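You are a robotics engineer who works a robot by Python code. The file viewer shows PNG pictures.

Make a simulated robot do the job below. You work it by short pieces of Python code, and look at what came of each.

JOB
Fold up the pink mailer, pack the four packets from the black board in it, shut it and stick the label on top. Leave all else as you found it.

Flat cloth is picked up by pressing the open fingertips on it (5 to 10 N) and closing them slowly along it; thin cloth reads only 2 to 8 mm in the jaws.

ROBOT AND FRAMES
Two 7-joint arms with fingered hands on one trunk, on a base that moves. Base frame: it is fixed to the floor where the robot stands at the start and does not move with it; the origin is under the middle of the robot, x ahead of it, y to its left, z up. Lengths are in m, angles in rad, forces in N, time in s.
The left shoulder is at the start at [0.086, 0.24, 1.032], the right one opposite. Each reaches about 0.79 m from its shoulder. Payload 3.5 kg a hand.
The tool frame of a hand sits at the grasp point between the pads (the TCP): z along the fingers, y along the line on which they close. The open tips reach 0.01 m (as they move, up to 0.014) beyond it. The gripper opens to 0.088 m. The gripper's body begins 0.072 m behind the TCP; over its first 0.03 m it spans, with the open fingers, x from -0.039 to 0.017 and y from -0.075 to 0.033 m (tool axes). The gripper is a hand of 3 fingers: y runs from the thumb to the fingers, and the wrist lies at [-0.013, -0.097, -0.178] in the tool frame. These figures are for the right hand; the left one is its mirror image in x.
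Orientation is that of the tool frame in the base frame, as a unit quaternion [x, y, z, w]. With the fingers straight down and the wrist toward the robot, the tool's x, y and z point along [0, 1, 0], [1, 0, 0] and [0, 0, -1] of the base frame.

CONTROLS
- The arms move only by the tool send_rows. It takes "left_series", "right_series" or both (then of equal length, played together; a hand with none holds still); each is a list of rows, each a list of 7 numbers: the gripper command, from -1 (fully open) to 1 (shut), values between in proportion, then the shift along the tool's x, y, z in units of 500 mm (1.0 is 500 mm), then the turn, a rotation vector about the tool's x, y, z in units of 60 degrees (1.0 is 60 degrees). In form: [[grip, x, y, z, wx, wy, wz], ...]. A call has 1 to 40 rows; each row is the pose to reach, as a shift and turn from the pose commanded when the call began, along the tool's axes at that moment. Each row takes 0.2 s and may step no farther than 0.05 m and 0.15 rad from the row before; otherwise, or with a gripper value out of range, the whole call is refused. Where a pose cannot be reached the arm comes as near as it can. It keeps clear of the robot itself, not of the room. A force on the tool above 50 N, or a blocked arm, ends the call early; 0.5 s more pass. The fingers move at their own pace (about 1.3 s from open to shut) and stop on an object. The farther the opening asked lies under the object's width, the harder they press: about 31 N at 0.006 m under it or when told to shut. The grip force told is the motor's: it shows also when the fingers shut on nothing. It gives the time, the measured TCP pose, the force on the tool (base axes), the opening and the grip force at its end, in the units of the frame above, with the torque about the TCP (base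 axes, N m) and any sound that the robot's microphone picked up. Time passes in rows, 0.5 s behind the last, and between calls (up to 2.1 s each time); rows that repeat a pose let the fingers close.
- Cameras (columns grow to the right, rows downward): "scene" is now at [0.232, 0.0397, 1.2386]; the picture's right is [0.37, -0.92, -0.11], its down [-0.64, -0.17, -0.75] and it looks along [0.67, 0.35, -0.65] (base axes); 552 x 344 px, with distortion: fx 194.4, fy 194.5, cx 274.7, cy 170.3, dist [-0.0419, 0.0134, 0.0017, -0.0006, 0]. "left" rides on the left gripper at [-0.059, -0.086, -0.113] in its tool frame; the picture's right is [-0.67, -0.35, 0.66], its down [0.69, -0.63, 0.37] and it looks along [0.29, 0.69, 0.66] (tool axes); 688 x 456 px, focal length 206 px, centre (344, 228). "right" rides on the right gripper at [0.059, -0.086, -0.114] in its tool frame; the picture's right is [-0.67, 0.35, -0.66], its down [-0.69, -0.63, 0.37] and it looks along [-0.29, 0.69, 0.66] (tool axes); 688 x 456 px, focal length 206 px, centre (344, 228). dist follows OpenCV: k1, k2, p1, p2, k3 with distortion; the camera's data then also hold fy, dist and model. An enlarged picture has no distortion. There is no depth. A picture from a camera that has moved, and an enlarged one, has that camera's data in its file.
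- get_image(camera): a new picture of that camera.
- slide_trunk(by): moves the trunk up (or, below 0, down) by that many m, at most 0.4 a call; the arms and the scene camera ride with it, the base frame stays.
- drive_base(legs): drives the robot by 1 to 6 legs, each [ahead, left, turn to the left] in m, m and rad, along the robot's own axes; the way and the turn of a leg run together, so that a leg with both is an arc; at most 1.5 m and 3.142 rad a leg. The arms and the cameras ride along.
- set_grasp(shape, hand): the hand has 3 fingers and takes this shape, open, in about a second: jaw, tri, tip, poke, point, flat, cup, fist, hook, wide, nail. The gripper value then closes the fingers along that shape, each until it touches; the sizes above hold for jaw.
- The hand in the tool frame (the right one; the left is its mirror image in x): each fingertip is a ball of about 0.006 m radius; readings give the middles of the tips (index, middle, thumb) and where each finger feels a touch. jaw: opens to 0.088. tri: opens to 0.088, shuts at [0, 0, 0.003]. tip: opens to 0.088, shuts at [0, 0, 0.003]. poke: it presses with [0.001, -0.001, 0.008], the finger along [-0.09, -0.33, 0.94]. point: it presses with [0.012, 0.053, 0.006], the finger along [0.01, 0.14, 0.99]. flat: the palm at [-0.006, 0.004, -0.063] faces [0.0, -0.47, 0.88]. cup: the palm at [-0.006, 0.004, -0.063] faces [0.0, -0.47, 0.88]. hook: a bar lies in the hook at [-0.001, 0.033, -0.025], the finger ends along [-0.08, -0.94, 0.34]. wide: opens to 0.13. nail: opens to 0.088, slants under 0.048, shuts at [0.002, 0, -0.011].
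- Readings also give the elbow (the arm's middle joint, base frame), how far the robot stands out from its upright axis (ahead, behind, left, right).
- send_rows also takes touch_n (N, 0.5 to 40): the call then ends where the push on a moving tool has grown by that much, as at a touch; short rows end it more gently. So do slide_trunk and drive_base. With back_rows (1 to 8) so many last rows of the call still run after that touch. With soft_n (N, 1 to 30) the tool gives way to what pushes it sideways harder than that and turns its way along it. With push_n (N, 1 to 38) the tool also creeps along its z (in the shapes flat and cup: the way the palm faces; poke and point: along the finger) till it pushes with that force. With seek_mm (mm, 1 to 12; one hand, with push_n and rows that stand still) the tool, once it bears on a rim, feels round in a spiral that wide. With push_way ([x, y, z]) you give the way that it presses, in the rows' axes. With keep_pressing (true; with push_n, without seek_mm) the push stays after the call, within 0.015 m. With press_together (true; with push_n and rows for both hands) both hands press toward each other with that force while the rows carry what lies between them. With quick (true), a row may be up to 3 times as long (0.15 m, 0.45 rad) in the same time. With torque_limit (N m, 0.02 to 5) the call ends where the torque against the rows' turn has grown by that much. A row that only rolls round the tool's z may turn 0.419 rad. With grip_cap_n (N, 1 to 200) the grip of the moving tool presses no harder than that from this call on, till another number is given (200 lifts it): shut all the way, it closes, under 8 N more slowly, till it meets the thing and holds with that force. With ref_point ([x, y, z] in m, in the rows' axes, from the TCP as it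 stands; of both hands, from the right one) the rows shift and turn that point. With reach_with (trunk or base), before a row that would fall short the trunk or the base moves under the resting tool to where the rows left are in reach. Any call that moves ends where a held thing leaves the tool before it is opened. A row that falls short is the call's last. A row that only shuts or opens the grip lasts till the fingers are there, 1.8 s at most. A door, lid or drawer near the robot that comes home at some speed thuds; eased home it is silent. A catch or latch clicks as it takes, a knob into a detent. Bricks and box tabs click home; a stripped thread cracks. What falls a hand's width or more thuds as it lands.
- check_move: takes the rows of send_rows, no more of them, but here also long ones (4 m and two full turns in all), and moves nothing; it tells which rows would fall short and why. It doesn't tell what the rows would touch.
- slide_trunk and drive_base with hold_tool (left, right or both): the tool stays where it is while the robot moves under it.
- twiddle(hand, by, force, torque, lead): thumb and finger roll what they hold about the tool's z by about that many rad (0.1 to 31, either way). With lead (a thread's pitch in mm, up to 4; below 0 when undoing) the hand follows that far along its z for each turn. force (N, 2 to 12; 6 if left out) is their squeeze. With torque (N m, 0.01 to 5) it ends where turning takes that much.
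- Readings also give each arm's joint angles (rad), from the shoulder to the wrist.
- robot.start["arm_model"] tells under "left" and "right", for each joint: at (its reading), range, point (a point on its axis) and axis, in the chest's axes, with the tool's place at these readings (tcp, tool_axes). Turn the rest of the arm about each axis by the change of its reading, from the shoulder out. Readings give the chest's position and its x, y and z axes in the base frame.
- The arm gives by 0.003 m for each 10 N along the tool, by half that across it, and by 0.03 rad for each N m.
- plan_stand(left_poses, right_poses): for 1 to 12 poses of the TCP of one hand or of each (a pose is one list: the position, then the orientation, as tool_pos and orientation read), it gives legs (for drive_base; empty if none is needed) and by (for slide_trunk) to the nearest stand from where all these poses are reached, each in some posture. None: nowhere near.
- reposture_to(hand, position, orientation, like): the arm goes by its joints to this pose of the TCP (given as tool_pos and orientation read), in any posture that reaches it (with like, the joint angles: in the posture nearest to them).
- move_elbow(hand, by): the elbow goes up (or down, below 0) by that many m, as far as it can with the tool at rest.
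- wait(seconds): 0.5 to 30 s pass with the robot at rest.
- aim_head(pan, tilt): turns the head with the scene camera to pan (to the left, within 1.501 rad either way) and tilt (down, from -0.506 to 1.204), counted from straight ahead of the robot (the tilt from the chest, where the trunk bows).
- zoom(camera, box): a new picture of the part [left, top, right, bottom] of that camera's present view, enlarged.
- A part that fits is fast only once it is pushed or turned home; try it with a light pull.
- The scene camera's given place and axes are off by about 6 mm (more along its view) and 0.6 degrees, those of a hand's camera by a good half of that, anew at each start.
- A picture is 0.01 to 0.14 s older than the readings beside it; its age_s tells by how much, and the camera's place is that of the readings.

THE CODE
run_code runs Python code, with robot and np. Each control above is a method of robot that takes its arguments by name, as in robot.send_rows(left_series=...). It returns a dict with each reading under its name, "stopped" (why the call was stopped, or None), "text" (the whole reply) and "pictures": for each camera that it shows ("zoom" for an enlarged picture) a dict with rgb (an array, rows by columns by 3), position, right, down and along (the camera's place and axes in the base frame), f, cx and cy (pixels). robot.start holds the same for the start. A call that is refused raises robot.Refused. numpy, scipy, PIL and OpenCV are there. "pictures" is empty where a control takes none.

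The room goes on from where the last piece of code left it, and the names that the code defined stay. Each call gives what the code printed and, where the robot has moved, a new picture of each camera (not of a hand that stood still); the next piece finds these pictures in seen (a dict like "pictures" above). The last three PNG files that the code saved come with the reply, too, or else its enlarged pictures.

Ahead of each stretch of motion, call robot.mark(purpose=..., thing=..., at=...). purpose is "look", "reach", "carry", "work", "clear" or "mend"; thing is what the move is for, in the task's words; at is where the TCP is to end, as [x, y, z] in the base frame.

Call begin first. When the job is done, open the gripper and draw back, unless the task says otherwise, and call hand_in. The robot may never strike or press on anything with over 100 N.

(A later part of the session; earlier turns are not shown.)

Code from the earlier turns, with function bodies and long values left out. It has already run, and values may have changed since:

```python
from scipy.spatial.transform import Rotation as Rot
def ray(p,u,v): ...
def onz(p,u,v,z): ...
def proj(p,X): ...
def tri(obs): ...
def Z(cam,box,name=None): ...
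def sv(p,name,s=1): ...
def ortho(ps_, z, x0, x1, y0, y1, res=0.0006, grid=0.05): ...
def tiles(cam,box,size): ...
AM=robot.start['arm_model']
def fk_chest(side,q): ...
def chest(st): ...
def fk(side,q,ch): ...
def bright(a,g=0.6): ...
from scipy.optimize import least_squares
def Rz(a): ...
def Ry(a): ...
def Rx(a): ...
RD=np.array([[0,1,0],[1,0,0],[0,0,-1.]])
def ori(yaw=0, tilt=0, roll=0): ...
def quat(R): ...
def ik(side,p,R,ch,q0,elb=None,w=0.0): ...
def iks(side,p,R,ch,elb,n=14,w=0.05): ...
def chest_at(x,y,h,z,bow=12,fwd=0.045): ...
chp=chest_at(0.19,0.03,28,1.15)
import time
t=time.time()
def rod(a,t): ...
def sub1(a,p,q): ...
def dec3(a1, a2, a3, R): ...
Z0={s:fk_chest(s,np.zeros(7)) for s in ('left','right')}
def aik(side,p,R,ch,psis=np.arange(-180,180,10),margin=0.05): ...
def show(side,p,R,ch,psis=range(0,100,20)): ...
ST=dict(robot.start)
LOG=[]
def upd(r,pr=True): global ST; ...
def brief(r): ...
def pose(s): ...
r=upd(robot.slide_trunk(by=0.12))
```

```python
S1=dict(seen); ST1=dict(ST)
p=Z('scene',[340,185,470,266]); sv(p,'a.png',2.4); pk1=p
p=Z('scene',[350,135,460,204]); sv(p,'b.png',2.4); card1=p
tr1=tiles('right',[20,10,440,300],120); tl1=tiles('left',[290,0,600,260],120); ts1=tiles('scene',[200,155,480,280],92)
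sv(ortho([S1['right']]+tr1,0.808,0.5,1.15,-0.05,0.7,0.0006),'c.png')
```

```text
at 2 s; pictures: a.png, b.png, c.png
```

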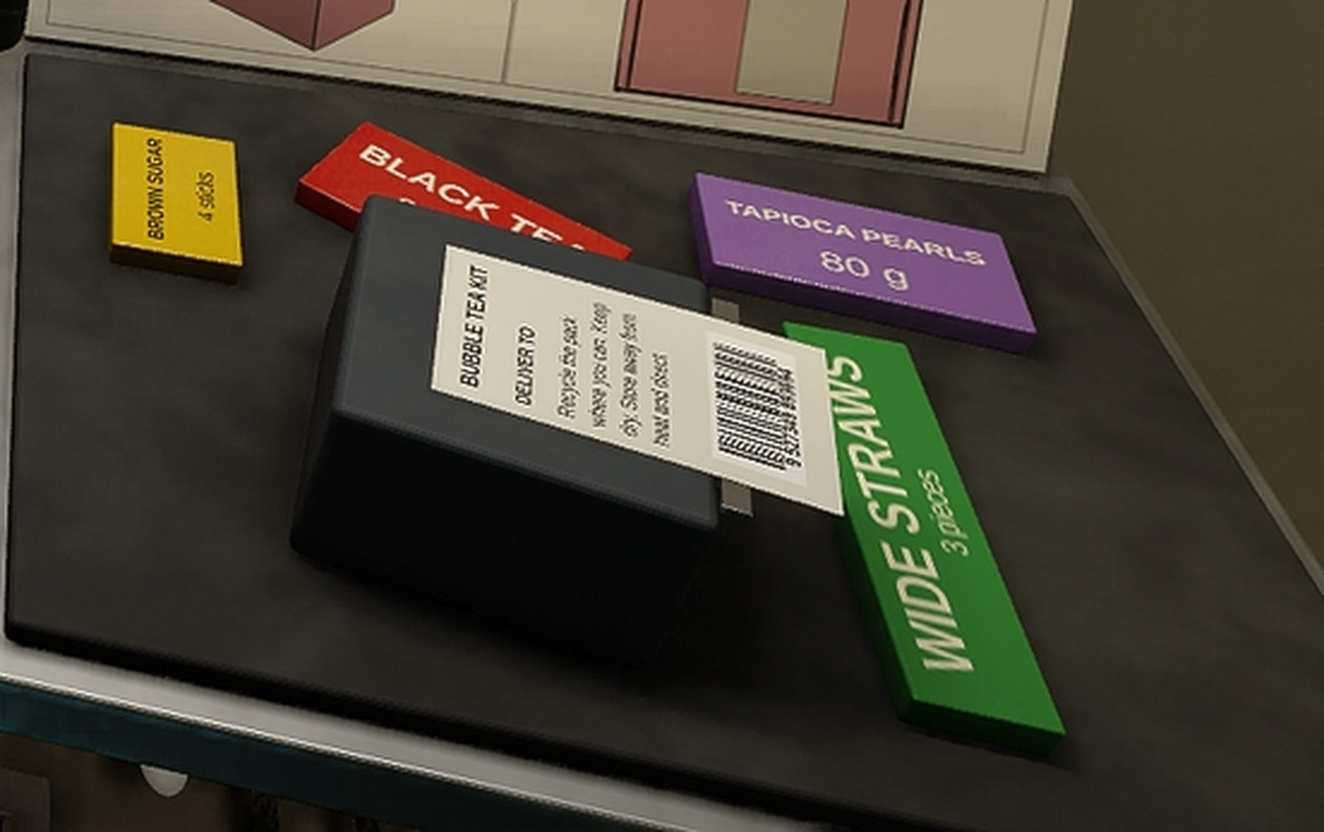

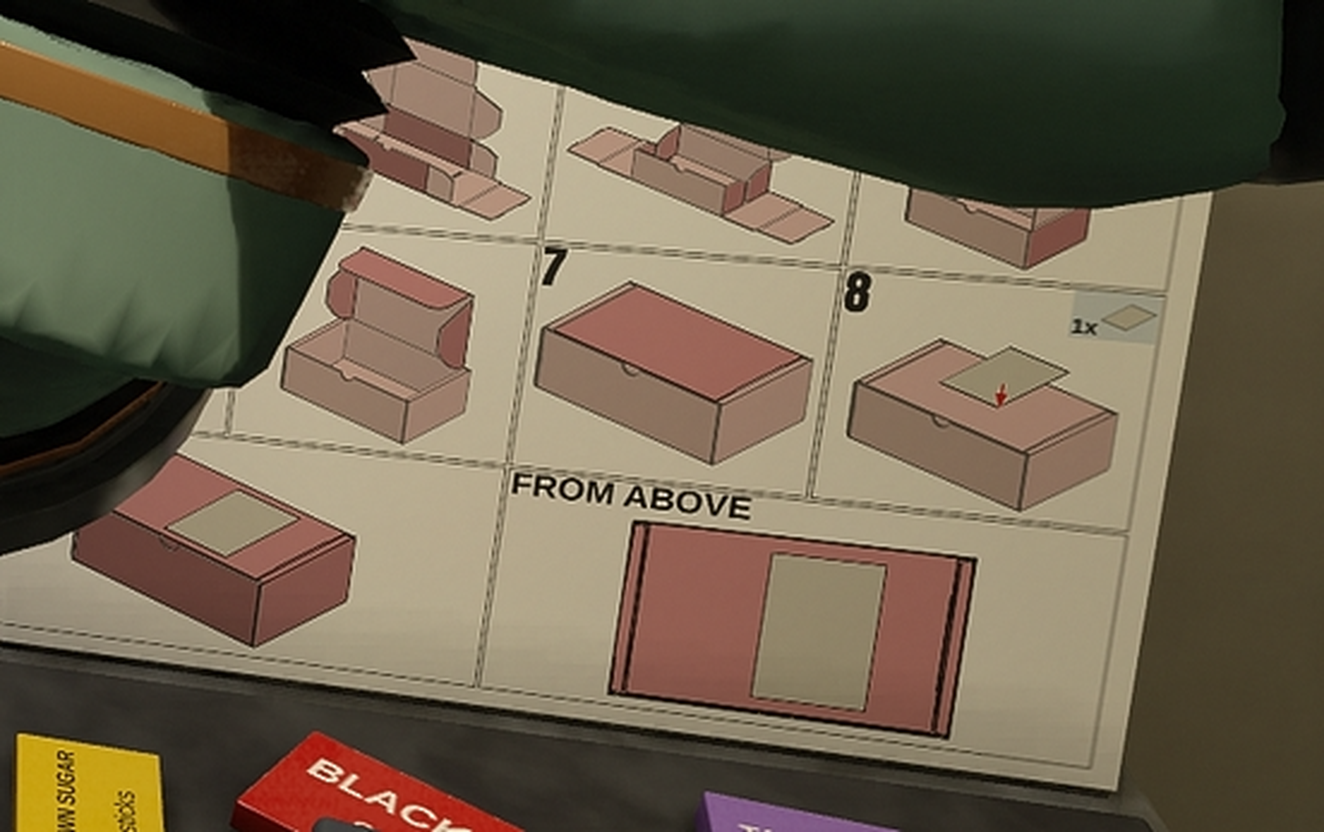

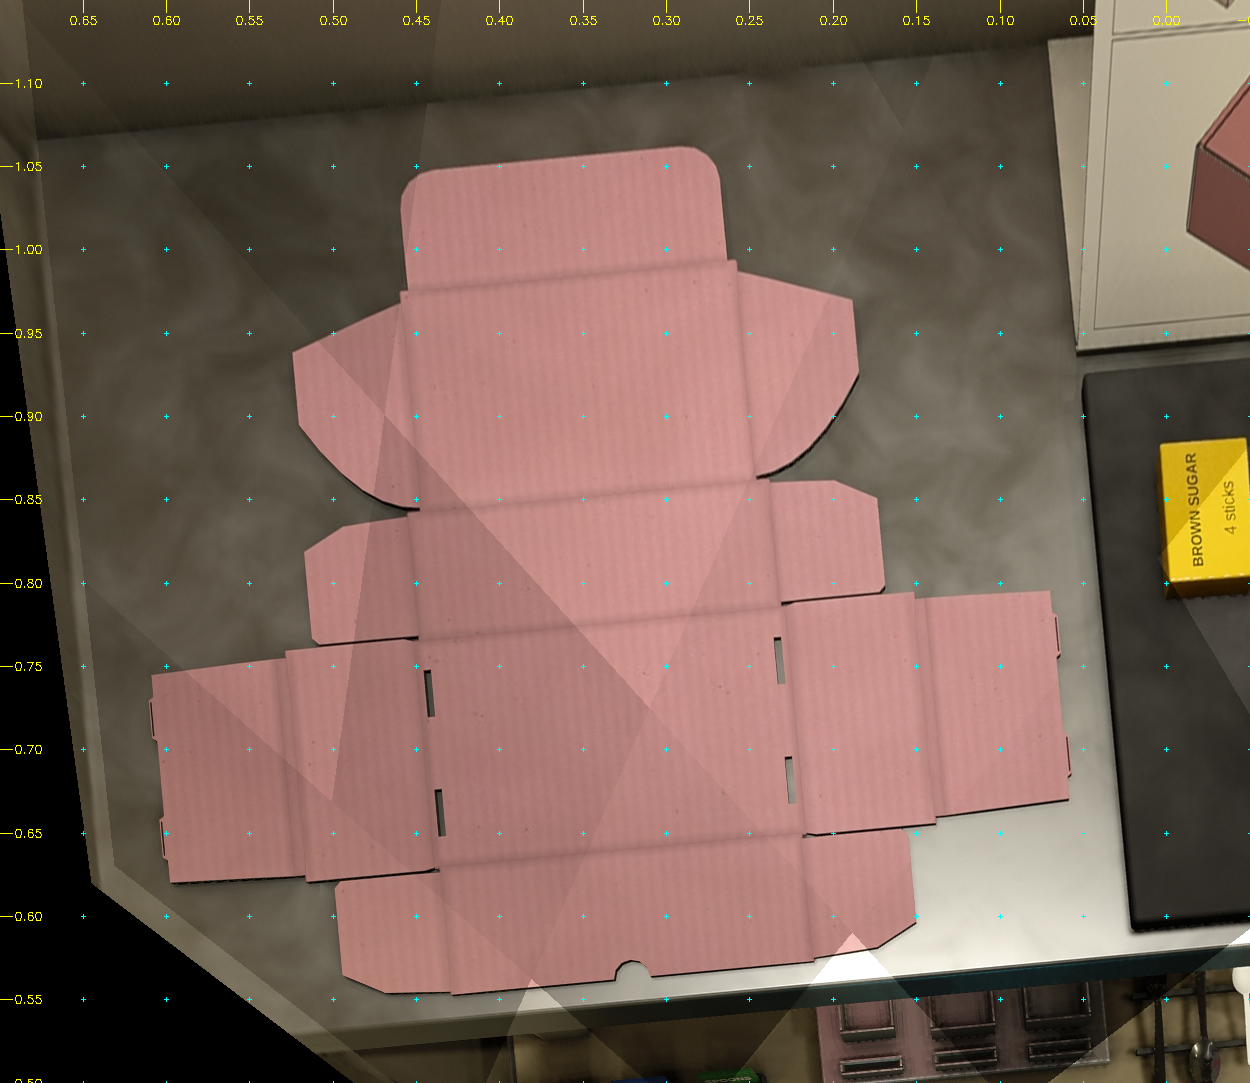

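```python
BF={'c':np.array([0.706,0.333,0.805]),'yaw':5.15}
def Bp(u,v,w,bf=None):
    bf=bf or BF; return bf['c']+Rz(bf['yaw'])@np.array([u,v,w])
def Bi(p,bf=None):
    bf=bf or BF; return (np.array(p)-bf['c'])@Rz(bf['yaw'])
def Bo(yaw=0,tilt=0,roll=0,bf=None):
    bf=bf or BF; return ori(bf['yaw']+yaw,tilt,roll)
bf2={'c':Bp(-0.11,0,0),'yaw':5.15}; print(bf2)
def show1(side,p,R,ch,psis=(20,50,80)):
    o=[x for x in aik(side,p,R,ch,psis) if (x[1][5]>0)==(side=='right')]
    print('  ',' | '.join(f'{a} {q.round(1)} {e.round(2)}' for a,q,e in o) or 'none')
chp=chest_at(0.21,0.03,27,1.1685,6.9,0.006)
for yr in (60,80):
  print('yaw',yr)
  for phi in (0,20,45,70,90,110,135):
    Rr=Rz(5.15)@Ry(-phi)@Rz(-5.15)
    p_=Bp(0.069+0.225*np.cos(np.radians(phi)),-0.088,0.01+0.225*np.sin(np.radians(phi)),bf2)
    print(phi,end='');show1('right',p_,Rr@Bo(yr,40+min(phi,30)*0.4),chp,(30,70))
print('L hold');show1('left',Bp(0,0.0,0.01),Bo(10,35),chp);show1('left',Bp(-0.02,0.0,0.01,bf2),Bo(10,35),chp)
print('L front');show1('left',Bp(-0.14,0.04,-0.02,bf2),Bo(10,50),chp);show1('left',Bp(-0.14,0.04,-0.02,bf2),Bo(-20,50),chp)
print('R hold');show1('right',Bp(0.03,-0.04,0.01,bf2),Bo(70,0),chp);show1('right',Bp(0.03,-0.04,0.01,bf2),Bo(40,10),chp)
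print('R side');show1('right',Bp(0,-0.27,0.01,bf2),Bo(70,40),chp);show1('right',Bp(-0.06,-0.2,0.0,bf2),Bo(30,45),chp)
print('R packets');show1('right',[0.89,-0.28,0.83],ori(0,0),chp);show1('right',[0.75,-0.27,0.83],ori(90,0),chp)
```

```text
{'c': array([0.596, 0.323, 0.805]), 'yaw': 5.15}
yaw 60
0   none
20   30 [ 0.9  0.3 -0.3  0.7 -0.8  0.6  0.7] [ 0.58 -0.09  0.97] | 70 [ 1.   0.5 -0.9  0.7  0.3  0.6  0.1] [ 0.61 -0.11  1.01]
45   30 [ 0.7  0.3 -0.3  1.2 -0.7  0.6  0.2] [ 0.56 -0.13  0.94] | 70 [ 0.9  0.6 -0.9  1.2  0.6  0.7 -0.6] [ 0.61 -0.17  1.  ]
70   30 [ 0.6  0.3 -0.3  1.5 -0.7  0.6 -0.2] [ 0.53 -0.16  0.92] | 70 [ 0.8  0.7 -0.9  1.5  0.6  0.7 -1.1] [ 0.61 -0.2   1.  ]
90   30 [ 0.5  0.4 -0.4  1.7 -0.7  0.7 -0.5] [ 0.51 -0.18  0.9 ] | 70 [ 0.8  0.7 -1.   1.7  0.5  0.7 -1.4] [ 0.6  -0.22  0.99]
110   30 [ 0.4  0.4 -0.5  1.8 -0.8  0.8 -0.8] [ 0.48 -0.2   0.89] | 70 [ 0.7  0.7 -1.1  1.8  0.3  0.8 -1.7] [ 0.59 -0.23  0.98]
135   30 [ 0.3  0.4 -0.6  1.8 -1.   1.  -1.3] [ 0.46 -0.21  0.88] | 70 [ 0.7  0.7 -1.2  1.8  0.   0.8 -2. ] [ 0.58 -0.22  0.97]
yaw 80
0   none
20   none
45   30 [ 0.8  0.4 -0.2  1.1 -1.3  0.9  0.6] [ 0.59 -0.12  0.97] | 70 [ 1.   0.7 -0.9  1.1 -0.3  0.7  0.2] [ 0.63 -0.16  1.03]
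70   30 [ 0.6  0.4 -0.3  1.6 -1.5  0.8  0.6] [ 0.55 -0.16  0.93] | 70 [ 0.9  0.8 -0.8  1.6 -0.1  0.4 -0.2] [ 0.62 -0.22  1.03]
90   30 [ 0.5  0.4 -0.3  1.9 -1.6  0.7  0.4] [ 0.52 -0.19  0.91] | 70 [ 0.8  0.8 -0.9  1.9  0.1  0.2 -0.7] [ 0.61 -0.24  1.02]
110   30 [ 0.3  0.4 -0.5  2.1 -1.7  0.6  0.1] [ 0.49 -0.21  0.89] | 70 [ 0.7  0.8 -1.   2.1  0.8  0.2 -1.8] [ 0.6  -0.25  1.  ]
135   30 [ 0.2  0.4 -0.7  2.1 -1.5  0.5 -0.6] [ 0.45 -0.24  0.89] | 70 [ 0.7  0.8 -1.2  2.1  1.   0.3 -2.8] [ 0.58 -0.25  0.98]
L hold
   20 [ 0.5  0.1 -0.5  1.5 -0.2 -0.7  0.9] [0.24 0.33 0.89] | 50 [ 0.7  0.4 -0.9  1.5 -0.2 -0.9  1.5] [0.27 0.41 0.93] | 80 [ 1.   0.6 -1.3  1.5 -0.1 -1.1  2. ] [0.31 0.45 1.  ]
   20 [ 0.1  0.3 -0.6  2.  -0.3 -0.8  1. ] [0.12 0.34 0.87] | 50 [ 0.4  0.6 -0.9  2.  -0.3 -1.1  1.6] [0.16 0.44 0.92] | 80 [ 0.8  0.8 -1.4  2.  -0.1 -1.4  2.1] [0.23 0.5  1.  ]
L front
   20 [-0.4  0.4 -0.4  2.  -2.  -0.3  2.3] [-0.02  0.28  0.91] | 50 [-0.2  0.7 -0.8  2.  -1.4 -0.8  2.2] [0.01 0.4  0.93] | 80 [ 0.3  0.9 -1.3  2.  -1.  -1.3  2.4] [0.08 0.48 0.97]
   20 [-0.3  0.1  0.1  1.9  2.  -1.  -1.4] [0.03 0.25 0.88] | 50 [-0.3  0.5 -0.3  1.9  2.5 -0.5 -1.8] [-0.    0.36  0.91]
R hold
   80 [ 1.2  0.5 -1.3  1.5 -2.5  1.  -2.9] [ 0.63 -0.09  1.05]
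   none
R side
   20 [-0.2  0.2  0.1  2.  -2.   1.1  1.6] [ 0.32 -0.25  0.88] | 50 [-0.2  0.6 -0.3  2.  -1.7  0.5  1.8] [ 0.39 -0.34  0.92] | 80 [ 0.1  1.  -0.7  2.  -0.   0.1  0.7] [ 0.48 -0.38  0.99]
   20 [ 0.   0.5 -1.1  2.1  1.6  1.2 -2. ] [ 0.41 -0.29  0.89] | 50 [ 0.5  0.7 -1.5  2.1  1.6  1.7 -2. ] [ 0.52 -0.26  0.93] | 80 [ 0.9  0.6 -1.9  2.1  1.5  2.2 -2. ] [ 0.6  -0.18  0.98]
R packets
   80 [ 0.2  1.2 -0.1  1.4 -2.5  1.  -2.8] [ 0.53 -0.39  1.05]
   50 [ 0.   0.9  0.4  1.4 -2.3  2.   1.1] [ 0.48 -0.37  0.98] | 80 [-0.1  1.2  0.1  1.4 -1.7  1.5  1.3] [ 0.48 -0.42  1.05]
at 2 s; pictures: none, as the robot has not moved
```

```python
def show2(side,p,R,ch,psis=(20,50,80),name=''):
    o=aik(side,p,R,ch,psis,margin=-3)  if False else aik(side,p,R,ch,psis,margin=0.0)
    for sg in(-1,1):
        print(f'{name:10s}',sg,' | '.join(f'{a} {q.round(1)}' for a,q,e in o if q[5]*sg>0) or 'none')
chp=chest_at(0.23,0.03,27,1.1685,6.9,0.006)
for yr in (60,):
  for phi in (0,20,45,90,135):
    Rr=Rz(5.15)@Ry(-phi)@Rz(-5.15)
    p_=Bp(0.069+0.225*np.cos(np.radians(phi)),-0.088,0.01+0.225*np.sin(np.radians(phi)),bf2)
    show2('right',p_,Rr@Bo(yr,40),chp,(20,50,80),f'lid{phi}')
show2('right',Bp(0.03,-0.04,0.01,bf2),Bo(70,0),chp,name='hold70');show2('right',Bp(0.03,-0.04,0.01,bf2),Bo(40,10),chp,name='hold40')
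show2('right',Bp(0,-0.27,0.01,bf2),Bo(70,40),chp,name='side');show2('right',Bp(0,-0.1,0.1,bf2),Bo(70,10),chp,name='side2')
show2('right',[0.89,-0.28,0.83],ori(0,0),chp,name='purple');show2('right',[0.75,-0.27,0.83],ori(90,0),chp,name='green')
```

```text
lid0       -1 20 [ 1.   0.2 -0.1  0.4  2.1 -0.6 -1.6] | 50 [ 1.1  0.3 -0.6  0.4  2.7 -0.5 -1.8] | 80 [ 1.1  0.4 -1.1  0.4 -2.8 -0.5 -2. ]
lid0       1 20 [ 1.   0.2 -0.1  0.4 -1.4  0.6  1.2] | 50 [ 1.1  0.3 -0.6  0.4 -0.7  0.5  1.1] | 80 [ 1.1  0.4 -1.1  0.4  0.   0.5  0.9]
lid20      -1 20 [ 0.8  0.2 -0.2  1.   1.7 -0.5 -1.5] | 50 [ 0.9  0.4 -0.6  1.   2.6 -0.2 -2. ] | 80 [ 1.1  0.6 -1.1  1.  -1.9 -0.3  2.9]
lid20      1 20 [ 0.8  0.2 -0.2  1.  -1.6  0.5  1.4] | 50 [ 0.9  0.4 -0.6  1.  -0.7  0.2  1. ] | 80 [ 1.1  0.6 -1.1  1.   1.1  0.3 -0.3]
lid45      -1 20 [ 0.6  0.2 -0.2  1.5  1.7 -0.3 -1.8] | 50 [ 0.7  0.5 -0.6  1.5 -2.  -0.1  2.2] | 80 [ 1.   0.7 -1.1  1.5 -1.3 -0.5  2.1]
lid45      1 20 [ 0.6  0.2 -0.2  1.5 -1.6  0.3  1.2] | 50 [ 0.7  0.5 -0.6  1.5  1.1  0.1 -1. ] | 80 [ 1.   0.7 -1.1  1.5  1.6  0.5 -1.4]
lid90      -1 20 [ 0.3  0.2 -0.4  1.9  2.5 -0.4  3. ] | 50 [ 0.6  0.6 -0.8  1.9 -2.1 -0.4  1.6] | 80 [ 0.9  0.8 -1.3  1.9 -1.4 -0.9  1.4]
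lid90      1 20 [ 0.3  0.2 -0.4  1.9 -0.8  0.4 -0.3] | 50 [ 0.6  0.6 -0.8  1.9  0.8  0.4 -1.8] | 80 [ 0.9  0.8 -1.3  1.9  1.2  0.9 -2.2]
lid135     -1 20 [ 0.1  0.3 -0.7  1.8  2.8 -0.9  2.1] | 50 [ 0.5  0.5 -1.1  1.8 -2.8 -0.8  1.4] | 80 [ 0.9  0.7 -1.5  1.8 -2.  -1.   1. ]
lid135     1 20 [ 0.1  0.3 -0.7  1.8 -0.8  0.9 -1.5] | 50 [ 0.5  0.5 -1.1  1.8 -0.   0.8 -2.1] | 80 [ 0.9  0.7 -1.5  1.8  0.6  1.  -2.7]
hold70     -1 20 [ 0.7  0.1 -0.5  1.5  0.8 -1.5  0.4] | 50 [ 0.9  0.3 -0.9  1.5  1.  -1.3  0.6] | 80 [ 1.2  0.5 -1.3  1.5  1.1 -1.   0.9]
hold70     1 80 [ 1.2  0.5 -1.3  1.5 -2.6  1.  -2.8]
hold40     -1 20 [ 0.6  0.  -0.7  1.7  0.3 -1.5  1. ] | 50 [ 0.8  0.3 -1.   1.7  0.5 -1.5  1.4] | 80 [ 1.2  0.4 -1.4  1.7  0.7 -1.4  1.8]
hold40     1 20 [ 0.6  0.  -0.7  1.7  2.6  1.5 -3. ] | 50 [ 0.8  0.3 -1.   1.7  2.8  1.5 -2.6]
side       -1 20 [-0.3  0.2  0.   2.1  1.7 -1.1 -0.9] | 50 [-0.2  0.6 -0.3  2.1  1.7 -0.5 -1. ] | 80 [ 0.   1.  -0.7  2.1 -2.6 -0.1 -2.9]
side       1 20 [-0.3  0.2  0.   2.1 -2.   1.1  1.6] | 50 [-0.2  0.6 -0.3  2.1 -1.7  0.5  1.9] | 80 [ 0.   1.  -0.7  2.1  0.5  0.1  0.2]
side2      -1 20 [ 0.5  0.2 -0.5  2.1  1.  -1.8  0.5] | 50 [ 0.8  0.5 -0.8  2.1  1.  -1.5  0.8] | 80 [ 1.2  0.8 -1.2  2.1  1.  -1.1  1.1]
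side2      1 80 [ 1.2  0.8 -1.2  2.1 -2.8  1.1 -2.6]
purple     -1 20 [ 0.3  0.5  0.6  1.5  0.8 -1.6  0.4] | 50 [ 0.1  0.9  0.3  1.5  1.  -1.4  0.7] | 80 [ 0.1  1.2 -0.1  1.5  1.1 -1.1  0.9]
purple     1 80 [ 0.1  1.2 -0.1  1.5 -2.6  1.1 -2.8]
green      -1 20 [ 0.2  0.6  0.8  1.5  2.2 -2.7 -0.3] | 50 [-0.   0.8  0.5  1.5  2.2 -2.  -0.7] | 80 [-0.2  1.2  0.2  1.5  2.3 -1.5 -0.9]
green      1 50 [-0.   0.8  0.5  1.5 -2.4  2.   1.1] | 80 [-0.2  1.2  0.2  1.5 -1.7  1.5  1.3]
at 2 s; pictures: none, as the robot has not moved
```

```python
STAND=(0.22,0.045,28)
def to_now(p,R):
    M=Rz(STAND[2]).T
    return M@(np.array(p)-[STAND[0],STAND[1],0]),M@R
ch=chest(ST)
pR,RR=to_now([0.76,0.10,0.99],Bo(55,40)); pL,RL=to_now(Bp(-0.03,0.0,0.13),Bo(10,35))
print(pR,pL)
show2('right',pR,RR,ch,(20,35,50)); show2('left',pL,RL,ch,(20,35,50))
qR=[q for a,q,e in aik('right',pR,RR,ch,[30]) if q[5]>0][0]
qL=[q for a,q,e in aik('left',pL,RL,ch,[30]) if q[5]<0][0]
for s,q1 in(('right',qR),('left',qL)):
    q0=np.array(ST[s+'_joint angles'])
    for t in np.linspace(0,1,7):
        a,B,pts,_=fk(s,q0+(q1-q0)*t,ch); print(s,a,pts[3],pts[5])
```

```text
[ 0.503 -0.205  0.99 ] [0.537 0.038 0.935]
           -1 20 [ 0.3  0.4  0.2  2.1  1.2 -1.2  0. ] | 35 [ 0.3  0.6  0.   2.1  1.2 -1.   0.1] | 50 [ 0.3  0.8 -0.1  2.1  1.  -0.8  0.3]
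           1 20 [ 0.3  0.4  0.2  2.1 -2.6  1.2  2.5] | 35 [ 0.3  0.6  0.   2.1 -2.5  1.   2.7]
           -1 20 [ 0.5  0.2 -0.5  1.9  0.1 -1.2  0.9] | 35 [ 0.6  0.3 -0.6  1.9  0.1 -1.3  1.2] | 50 [ 0.7  0.5 -0.8  1.9  0.2 -1.3  1.4]
           1 20 [ 0.5  0.2 -0.5  1.9  2.6  1.2 -2.9] | 35 [ 0.6  0.3 -0.6  1.9  2.6  1.3 -2.7] | 50 [ 0.7  0.5 -0.8  1.9  2.6  1.3 -2.5]
right [0.437 0.06  1.145] [ 0.282 -0.222  1.403] [0.339 0.048 1.323]
right [0.403 0.128 1.106] [ 0.34  -0.242  1.316] [0.342 0.043 1.28 ]
right [0.401 0.155 1.116] [ 0.365 -0.27   1.216] [0.354 0.015 1.254]
right [0.439 0.127 1.127] [ 0.354 -0.302  1.114] [ 0.378 -0.039  1.227]
right [0.49  0.047 1.106] [ 0.306 -0.334  1.022] [ 0.4   -0.117  1.185]
right [ 0.519 -0.068  1.053] [ 0.226 -0.363  0.95 ] [ 0.398 -0.214  1.125]
right [ 0.508 -0.205  0.99 ] [ 0.123 -0.384  0.909] [ 0.355 -0.316  1.064]
left [0.382 0.377 1.071] [0.044 0.541 1.205] [0.284 0.39  1.249]
left [0.409 0.424 1.032] [0.035 0.542 1.133] [0.291 0.427 1.197]
left [0.438 0.431 0.977] [0.047 0.525 1.06 ] [0.308 0.43  1.133]
left [0.475 0.391 0.923] [0.077 0.489 0.995] [0.337 0.393 1.072]
left [0.515 0.304 0.89 ] [0.12  0.437 0.945] [0.367 0.316 1.029]
left [0.545 0.181 0.893] [0.166 0.37  0.917] [0.384 0.21  1.014]
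left [0.548 0.037 0.937] [0.208 0.293 0.91 ] [0.374 0.09  1.027]
at 2 s; pictures: none, as the robot has not moved
```

```python
pR,RR=to_now([0.82,0.15,0.97],Bo(55,40)); print(pR)
show2('right',pR,RR,ch,(20,35,50))
qR=[q for a,q,e in aik('right',pR,RR,ch,[35]) if q[5]>0][0]
robot.mark(purpose='reach',thing='pink mailer',at=pR.tolist())
r=upd(robot.reposture_to(hand='right',position=pR.tolist(),orientation=quat(RR),like=qR.tolist()))
```

```text
[ 0.579 -0.189  0.97 ]
           -1 20 [ 0.5  0.4  0.1  1.8  1.2 -1.  -0.1] | 35 [ 0.5  0.6 -0.1  1.8  1.1 -0.8 -0. ] | 50 [ 0.5  0.8 -0.3  1.8  1.1 -0.6  0.2]
           1 20 [ 0.5  0.4  0.1  1.8 -2.5  1.   2.5] | 35 [ 0.5  0.6 -0.1  1.8 -2.4  0.8  2.7] | 50 [ 0.5  0.8 -0.3  1.8 -2.4  0.6  3. ]
t 5.9 stopped: None
  left [0.384, 0.3778, 1.0699] F [1.1, 0.3, 0.4] M [0.0, -0.01, 0.03] w 0.0876 0.0 elb [0.0454, 0.5393, 1.206] q [-0.38, 1.65, 0.74, 2.27, 1.81, -1.41, 1.11]
  right [0.5801, -0.1897, 0.9687] F [0.2, 1.1, -0.6] M [0.02, 0.04, -0.02] w 0.0878 0.2 elb [0.2438, -0.4769, 1.1796] q [1.3, 1.31, -1.58, 1.9, -0.62, -0.47, 2.43]
at 6 s; pictures: scene, right
```

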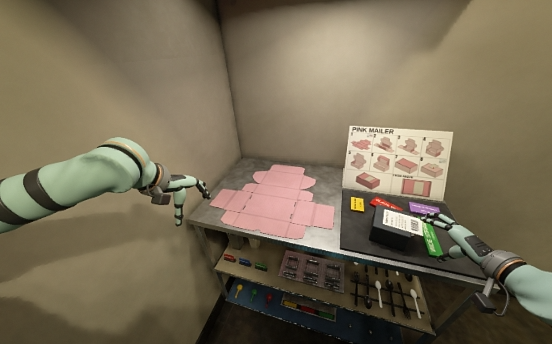

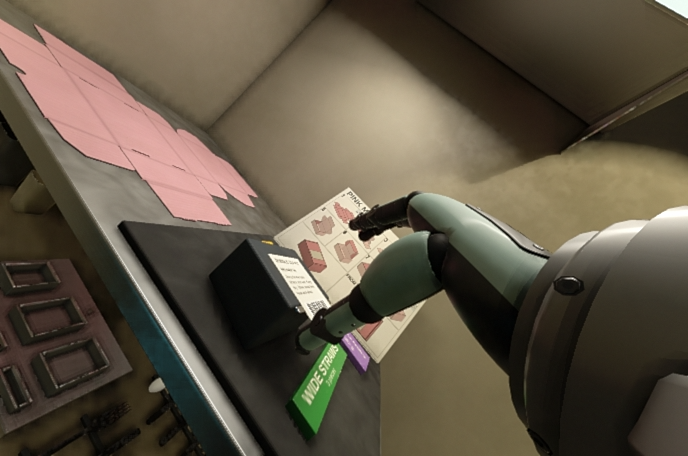

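```python
from scipy.spatial.transform import Slerp
from scipy.interpolate import PchipInterpolator
CMD={s:pose(s) for s in('left','right')}; GR={'left':-1.0,'right':-1.0}
CMD['right']=(pR,RR)
def sync(s): CMD[s]=pose(s)
def curve(s,wps,start=None):
    # wps: (pos,R[,grip]); returns dense smooth samples
    p0,R0=start or CMD[s]; P=[np.array(p0)];Rs=[R0];G=[GR[s]]
    for w in wps:
        P.append(np.array(w[0],float) if w[0] is not None else P[-1]);Rs.append(w[1] if w[1] is not None else Rs[-1]);G.append(w[2] if len(w)>2 else G[-1])
    return np.array(P),Rs,np.array(G)
def plan(s,wps,v=0.035,wv=0.11,n=None,ease=True,smooth=True,start=None,gv=0.35):
    P,Rs,G=curve(s,wps,start)
    d=[max(np.linalg.norm(P[i+1]-P[i])/v,np.linalg.norm(Rot.from_matrix(Rs[i+1]@Rs[i].T).as_rotvec())/wv,abs(G[i+1]-G[i])/gv,1e-3) for i in range(len(P)-1)]
    T=np.r_[0,np.cumsum(d)]
    N=n or max(1,int(np.ceil(T[-1]+(1.5 if ease and T[-1]>2 else 0))))
    x=np.arange(1,N+1)/N
    if ease and N>3:
        a=min(0.3,1.5/N); vv=1/(1-a)
        x=np.where(x<a,vv*x*x/(2*a),np.where(x>1-a,1-vv*(1-x)**2/(2*a),vv*(x-a/2)))
    t=np.clip(x*T[-1],0,T[-1])
    pos=PchipInterpolator(T,P)(t) if smooth and len(P)>2 else np.c_[[np.interp(t,T,P[:,k]) for k in range(3)]].T
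    rs=Slerp(T,Rot.from_matrix(np.array(Rs)))(t).as_matrix(); g=np.interp(t,T,G)
    return [(pos[i],rs[i],g[i]) for i in range(N)]
def rows_of(s,seq):
    p0,R0=CMD[s]
    return [[float(np.clip(g,-1,1)),*((R0.T@(p-p0))/0.5).tolist(),*(Rot.from_matrix(R0.T@R).as_rotvec()/np.radians(60)).tolist()] for p,R,g in seq]
def run(seqs,pr=True,**kw):
    n=max(len(q) for q in seqs.values())
    seqs={s:list(q)+[q[-1]]*(n-len(q)) for s,q in seqs.items()}
    for i in range(0,n,40):
        r=upd(robot.send_rows(**{s+'_series':rows_of(s,q[i:i+40]) for s,q in seqs.items()},**kw),pr)
        for s,q in seqs.items():
            p,R,g=q[min(i+39,n-1)];GR[s]=g
            if r['stopped'] or 'push_n' in kw or 'soft_n' in kw: sync(s)
            else:
                CMD[s]=(p,R)
                e=np.linalg.norm(pose(s)[0]-p);er=np.linalg.norm(Rot.from_matrix(pose(s)[1]@R.T).as_rotvec())
                if e>0.004 or er>0.03: print('  !! off',s,(pose(s)[0]-p).round(4),round(er,3))
        if r['stopped']: break
    return r
def chk(seqs):
    n=max(len(q) for q in seqs.values())
    seqs={s:list(q)+[q[-1]]*(n-len(q)) for s,q in seqs.items()}
    k=int(np.ceil(n/40)); 
    r=robot.check_move(**{s+'_series':rows_of(s,q[::-1][::k][::-1]) for s,q in seqs.items()}); print('check:',n,r['text']); return r
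robot.mark(purpose='reach',thing='pink mailer',at=pL.tolist())
r=upd(robot.set_grasp(shape='poke',hand='left')); print(r['left_fingertips'])
sq=plan('left',[(pL,RL)]); chk({'left':sq})
```

```text
t 7.5 stopped: None
  left [0.3837, 0.3778, 1.0702] F [0.2, 0.0, -0.7] M [-0.01, -0.03, 0.02] w 0.0 0.0 elb [0.0454, 0.5393, 1.206] q [-0.38, 1.65, 0.74, 2.27, 1.81, -1.41, 1.11]
  right [0.5797, -0.1896, 0.9687] F [0.1, 0.8, -0.4] M [-0.03, 0.01, -0.01] w 0.0878 0.1 elb [0.2474, -0.4787, 1.1803] q [1.3, 1.31, -1.58, 1.9, -0.62, -0.47, 2.43]
[[-0.001, 0.0069, 0.004], [0.0073, -0.0026, -0.0356], [-0.0102, 0.0022, -0.0316]]
check: 13 every row is in reach
left fingertips at the last pose, as now bent (base frame): [[0.543, 0.034, 0.938], [0.514, 0.049, 0.965], [0.517, 0.031, 0.965]]
at 7 s; pictures: scene, left
```

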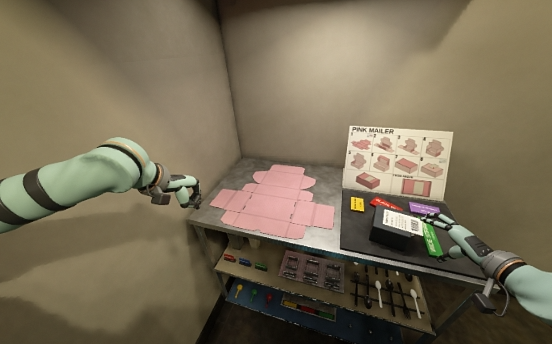

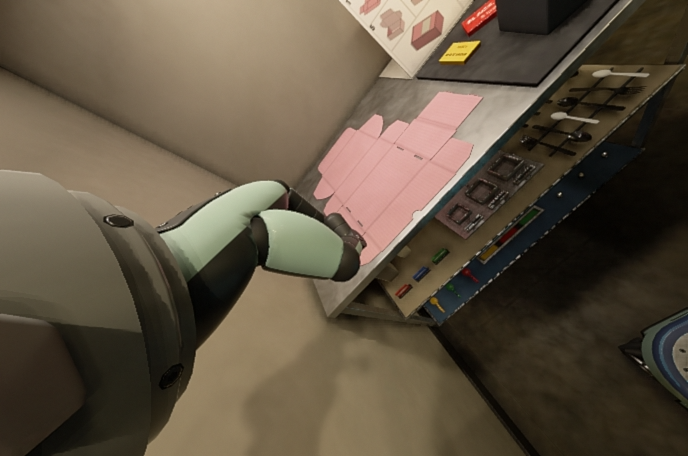

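```python
p=Z('scene',[145,160,237,217]); sv(p,'a.png',2)
r=run({'left':sq}); print(r['left_fingertips'])
uv=proj(seen['scene'],pose('left')[0])[0] if False else proj(robot.get_image(camera='scene')['pictures']['scene'],pose('left')[0])[0]
p=Z('scene',[uv[0]-110,uv[1]-40,uv[0]+40,uv[1]+60]); sv(p,'b.png',2)
```

```text
t 11.8 stopped: None
  left [0.5373, 0.0362, 0.9376] F [-0.4, -0.1, -0.1] M [0.01, 0.01, 0.03] w 0.0 0.1 elb [0.2451, 0.341, 0.9543] q [0.71, 0.51, -0.82, 2.01, 0.18, -1.39, 1.43]
  right [0.5796, -0.1899, 0.9681] F [0.5, -0.5, 0.2] M [-0.02, -0.03, -0.03] w 0.0878 0.1 elb [0.2444, -0.4775, 1.1787] q [1.31, 1.31, -1.58, 1.91, -0.61, -0.47, 2.42]
  | left joints allow a turn about the tool's z of: [3.316, -1.047]
[[-0.0016, 0.0005, 0.0028], [0.0078, -0.0027, -0.0381], [-0.0047, -0.003, -0.0331]]
at 12 s; pictures: scene, left, a.png, b.png
```

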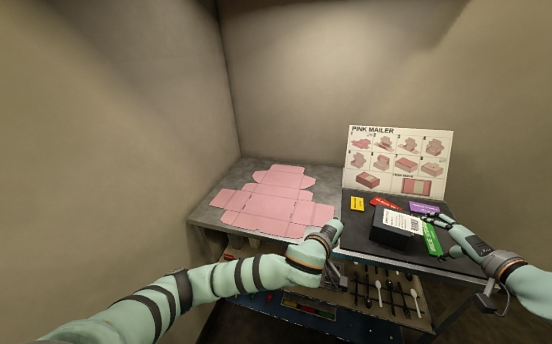

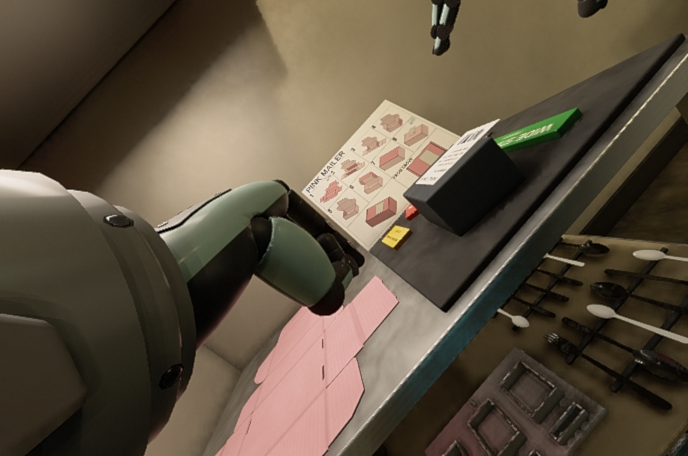

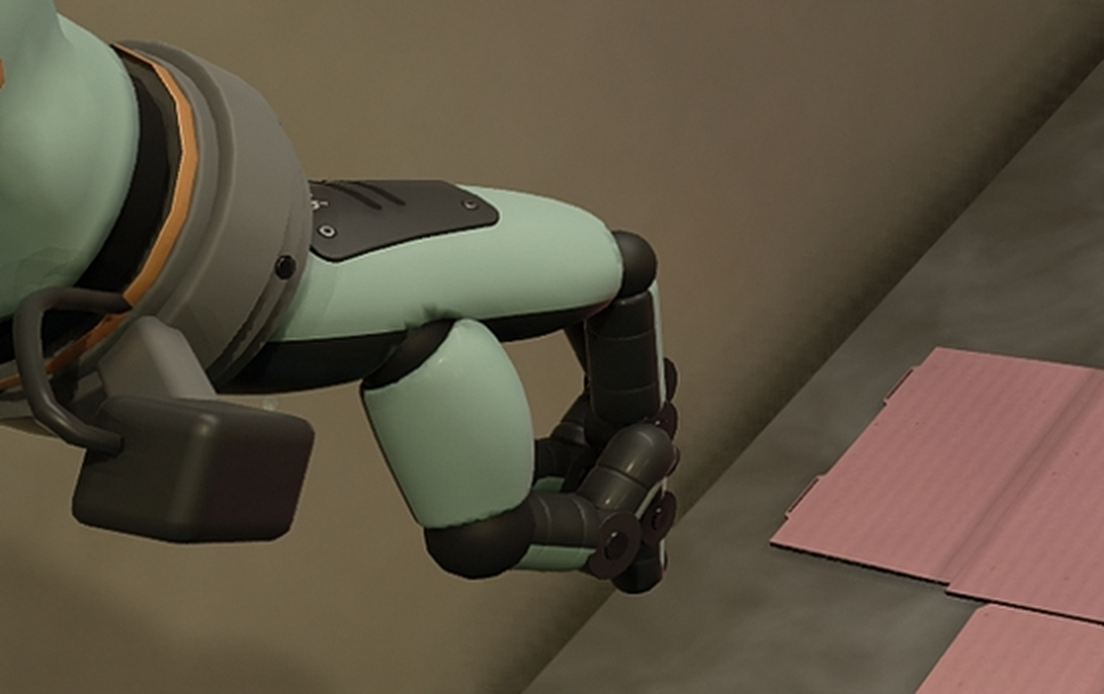

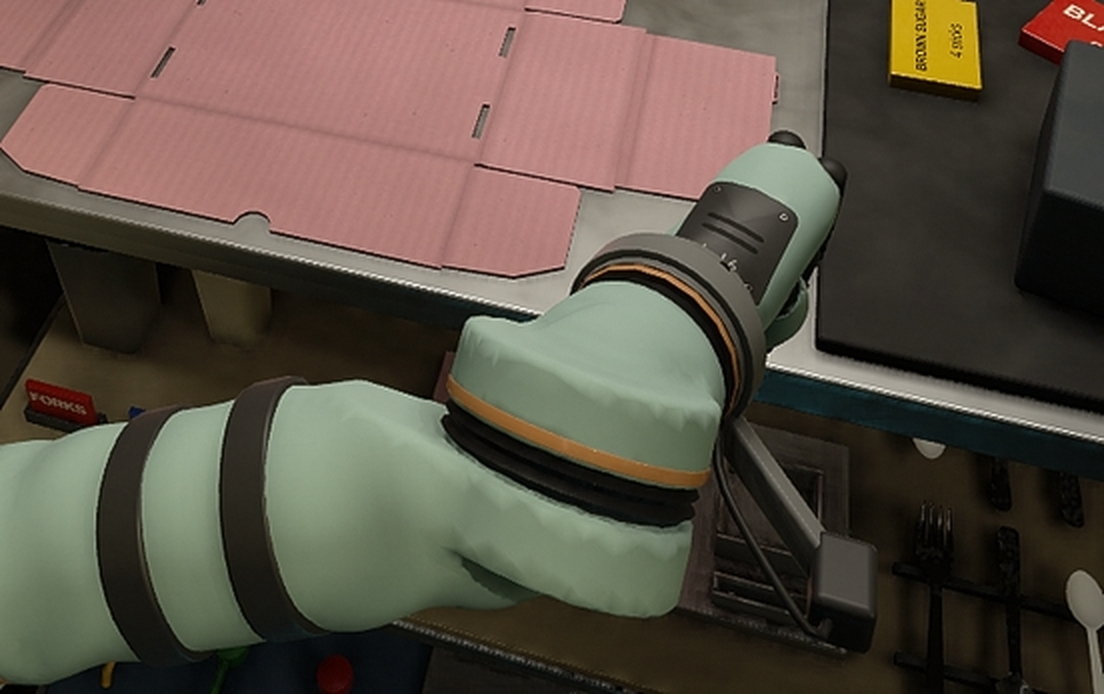

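```python
S2=dict(seen)
ts2=tiles('scene',[200,155,480,280],92)
card2=Z('scene',[345,120,460,200])
lab2L=Z('left',[380,100,600,260]); lab2R=Z('right',[200,200,420,440]); 
sv(lab2L,'a.png',2); sv(lab2R,'b.png',2)
robot.mark(purpose='reach',thing='pink mailer',at=Bp(-0.03,0,0.13).tolist())
# arc leg: way and turn run together
h=np.radians(STAND[2]); x0,y0,h0=ST['robot x, y, heading']
d=np.array([STAND[0]-x0,STAND[1]-y0]); print(d)
dh=h-h0
A=np.array([[np.sin(dh),np.cos(dh)-1],[1-np.cos(dh),np.sin(dh)]])/dh
leg=np.linalg.solve(A,Rz(np.degrees(-h0))[:2,:2]@d); print(leg)
r=upd(robot.drive_base(legs=[[float(leg[0]),float(leg[1]),float(dh)]])); print(r['robot x, y, heading'],r['stands out'])
r=upd(robot.aim_head(pan=0.0,tilt=0.85),False)
sync('left');sync('right')
```

```text
[0.218 0.044]
[ 0.224 -0.01 ]
t 14.2 stopped: None
  left [0.6716, 0.3315, 0.9376] F [-0.6, -0.2, -0.8] M [0.03, -0.01, 0.01] w 0.0 0.0 elb [0.2733, 0.4629, 0.9508] q [0.71, 0.51, -0.82, 2.02, 0.18, -1.39, 1.43]
  right [0.8186, 0.1532, 0.9688] F [-0.6, 0.3, 0.4] M [0.01, -0.01, -0.01] w 0.0878 0.1 elb [0.6605, -0.2598, 1.1853] q [1.31, 1.31, -1.58, 1.91, -0.61, -0.47, 2.42]
[0.2166, 0.0452, 0.487] [0.629, 0.25, 0.412, 0.556]
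at 15 s; pictures: scene, right, left, a.png, b.png
```

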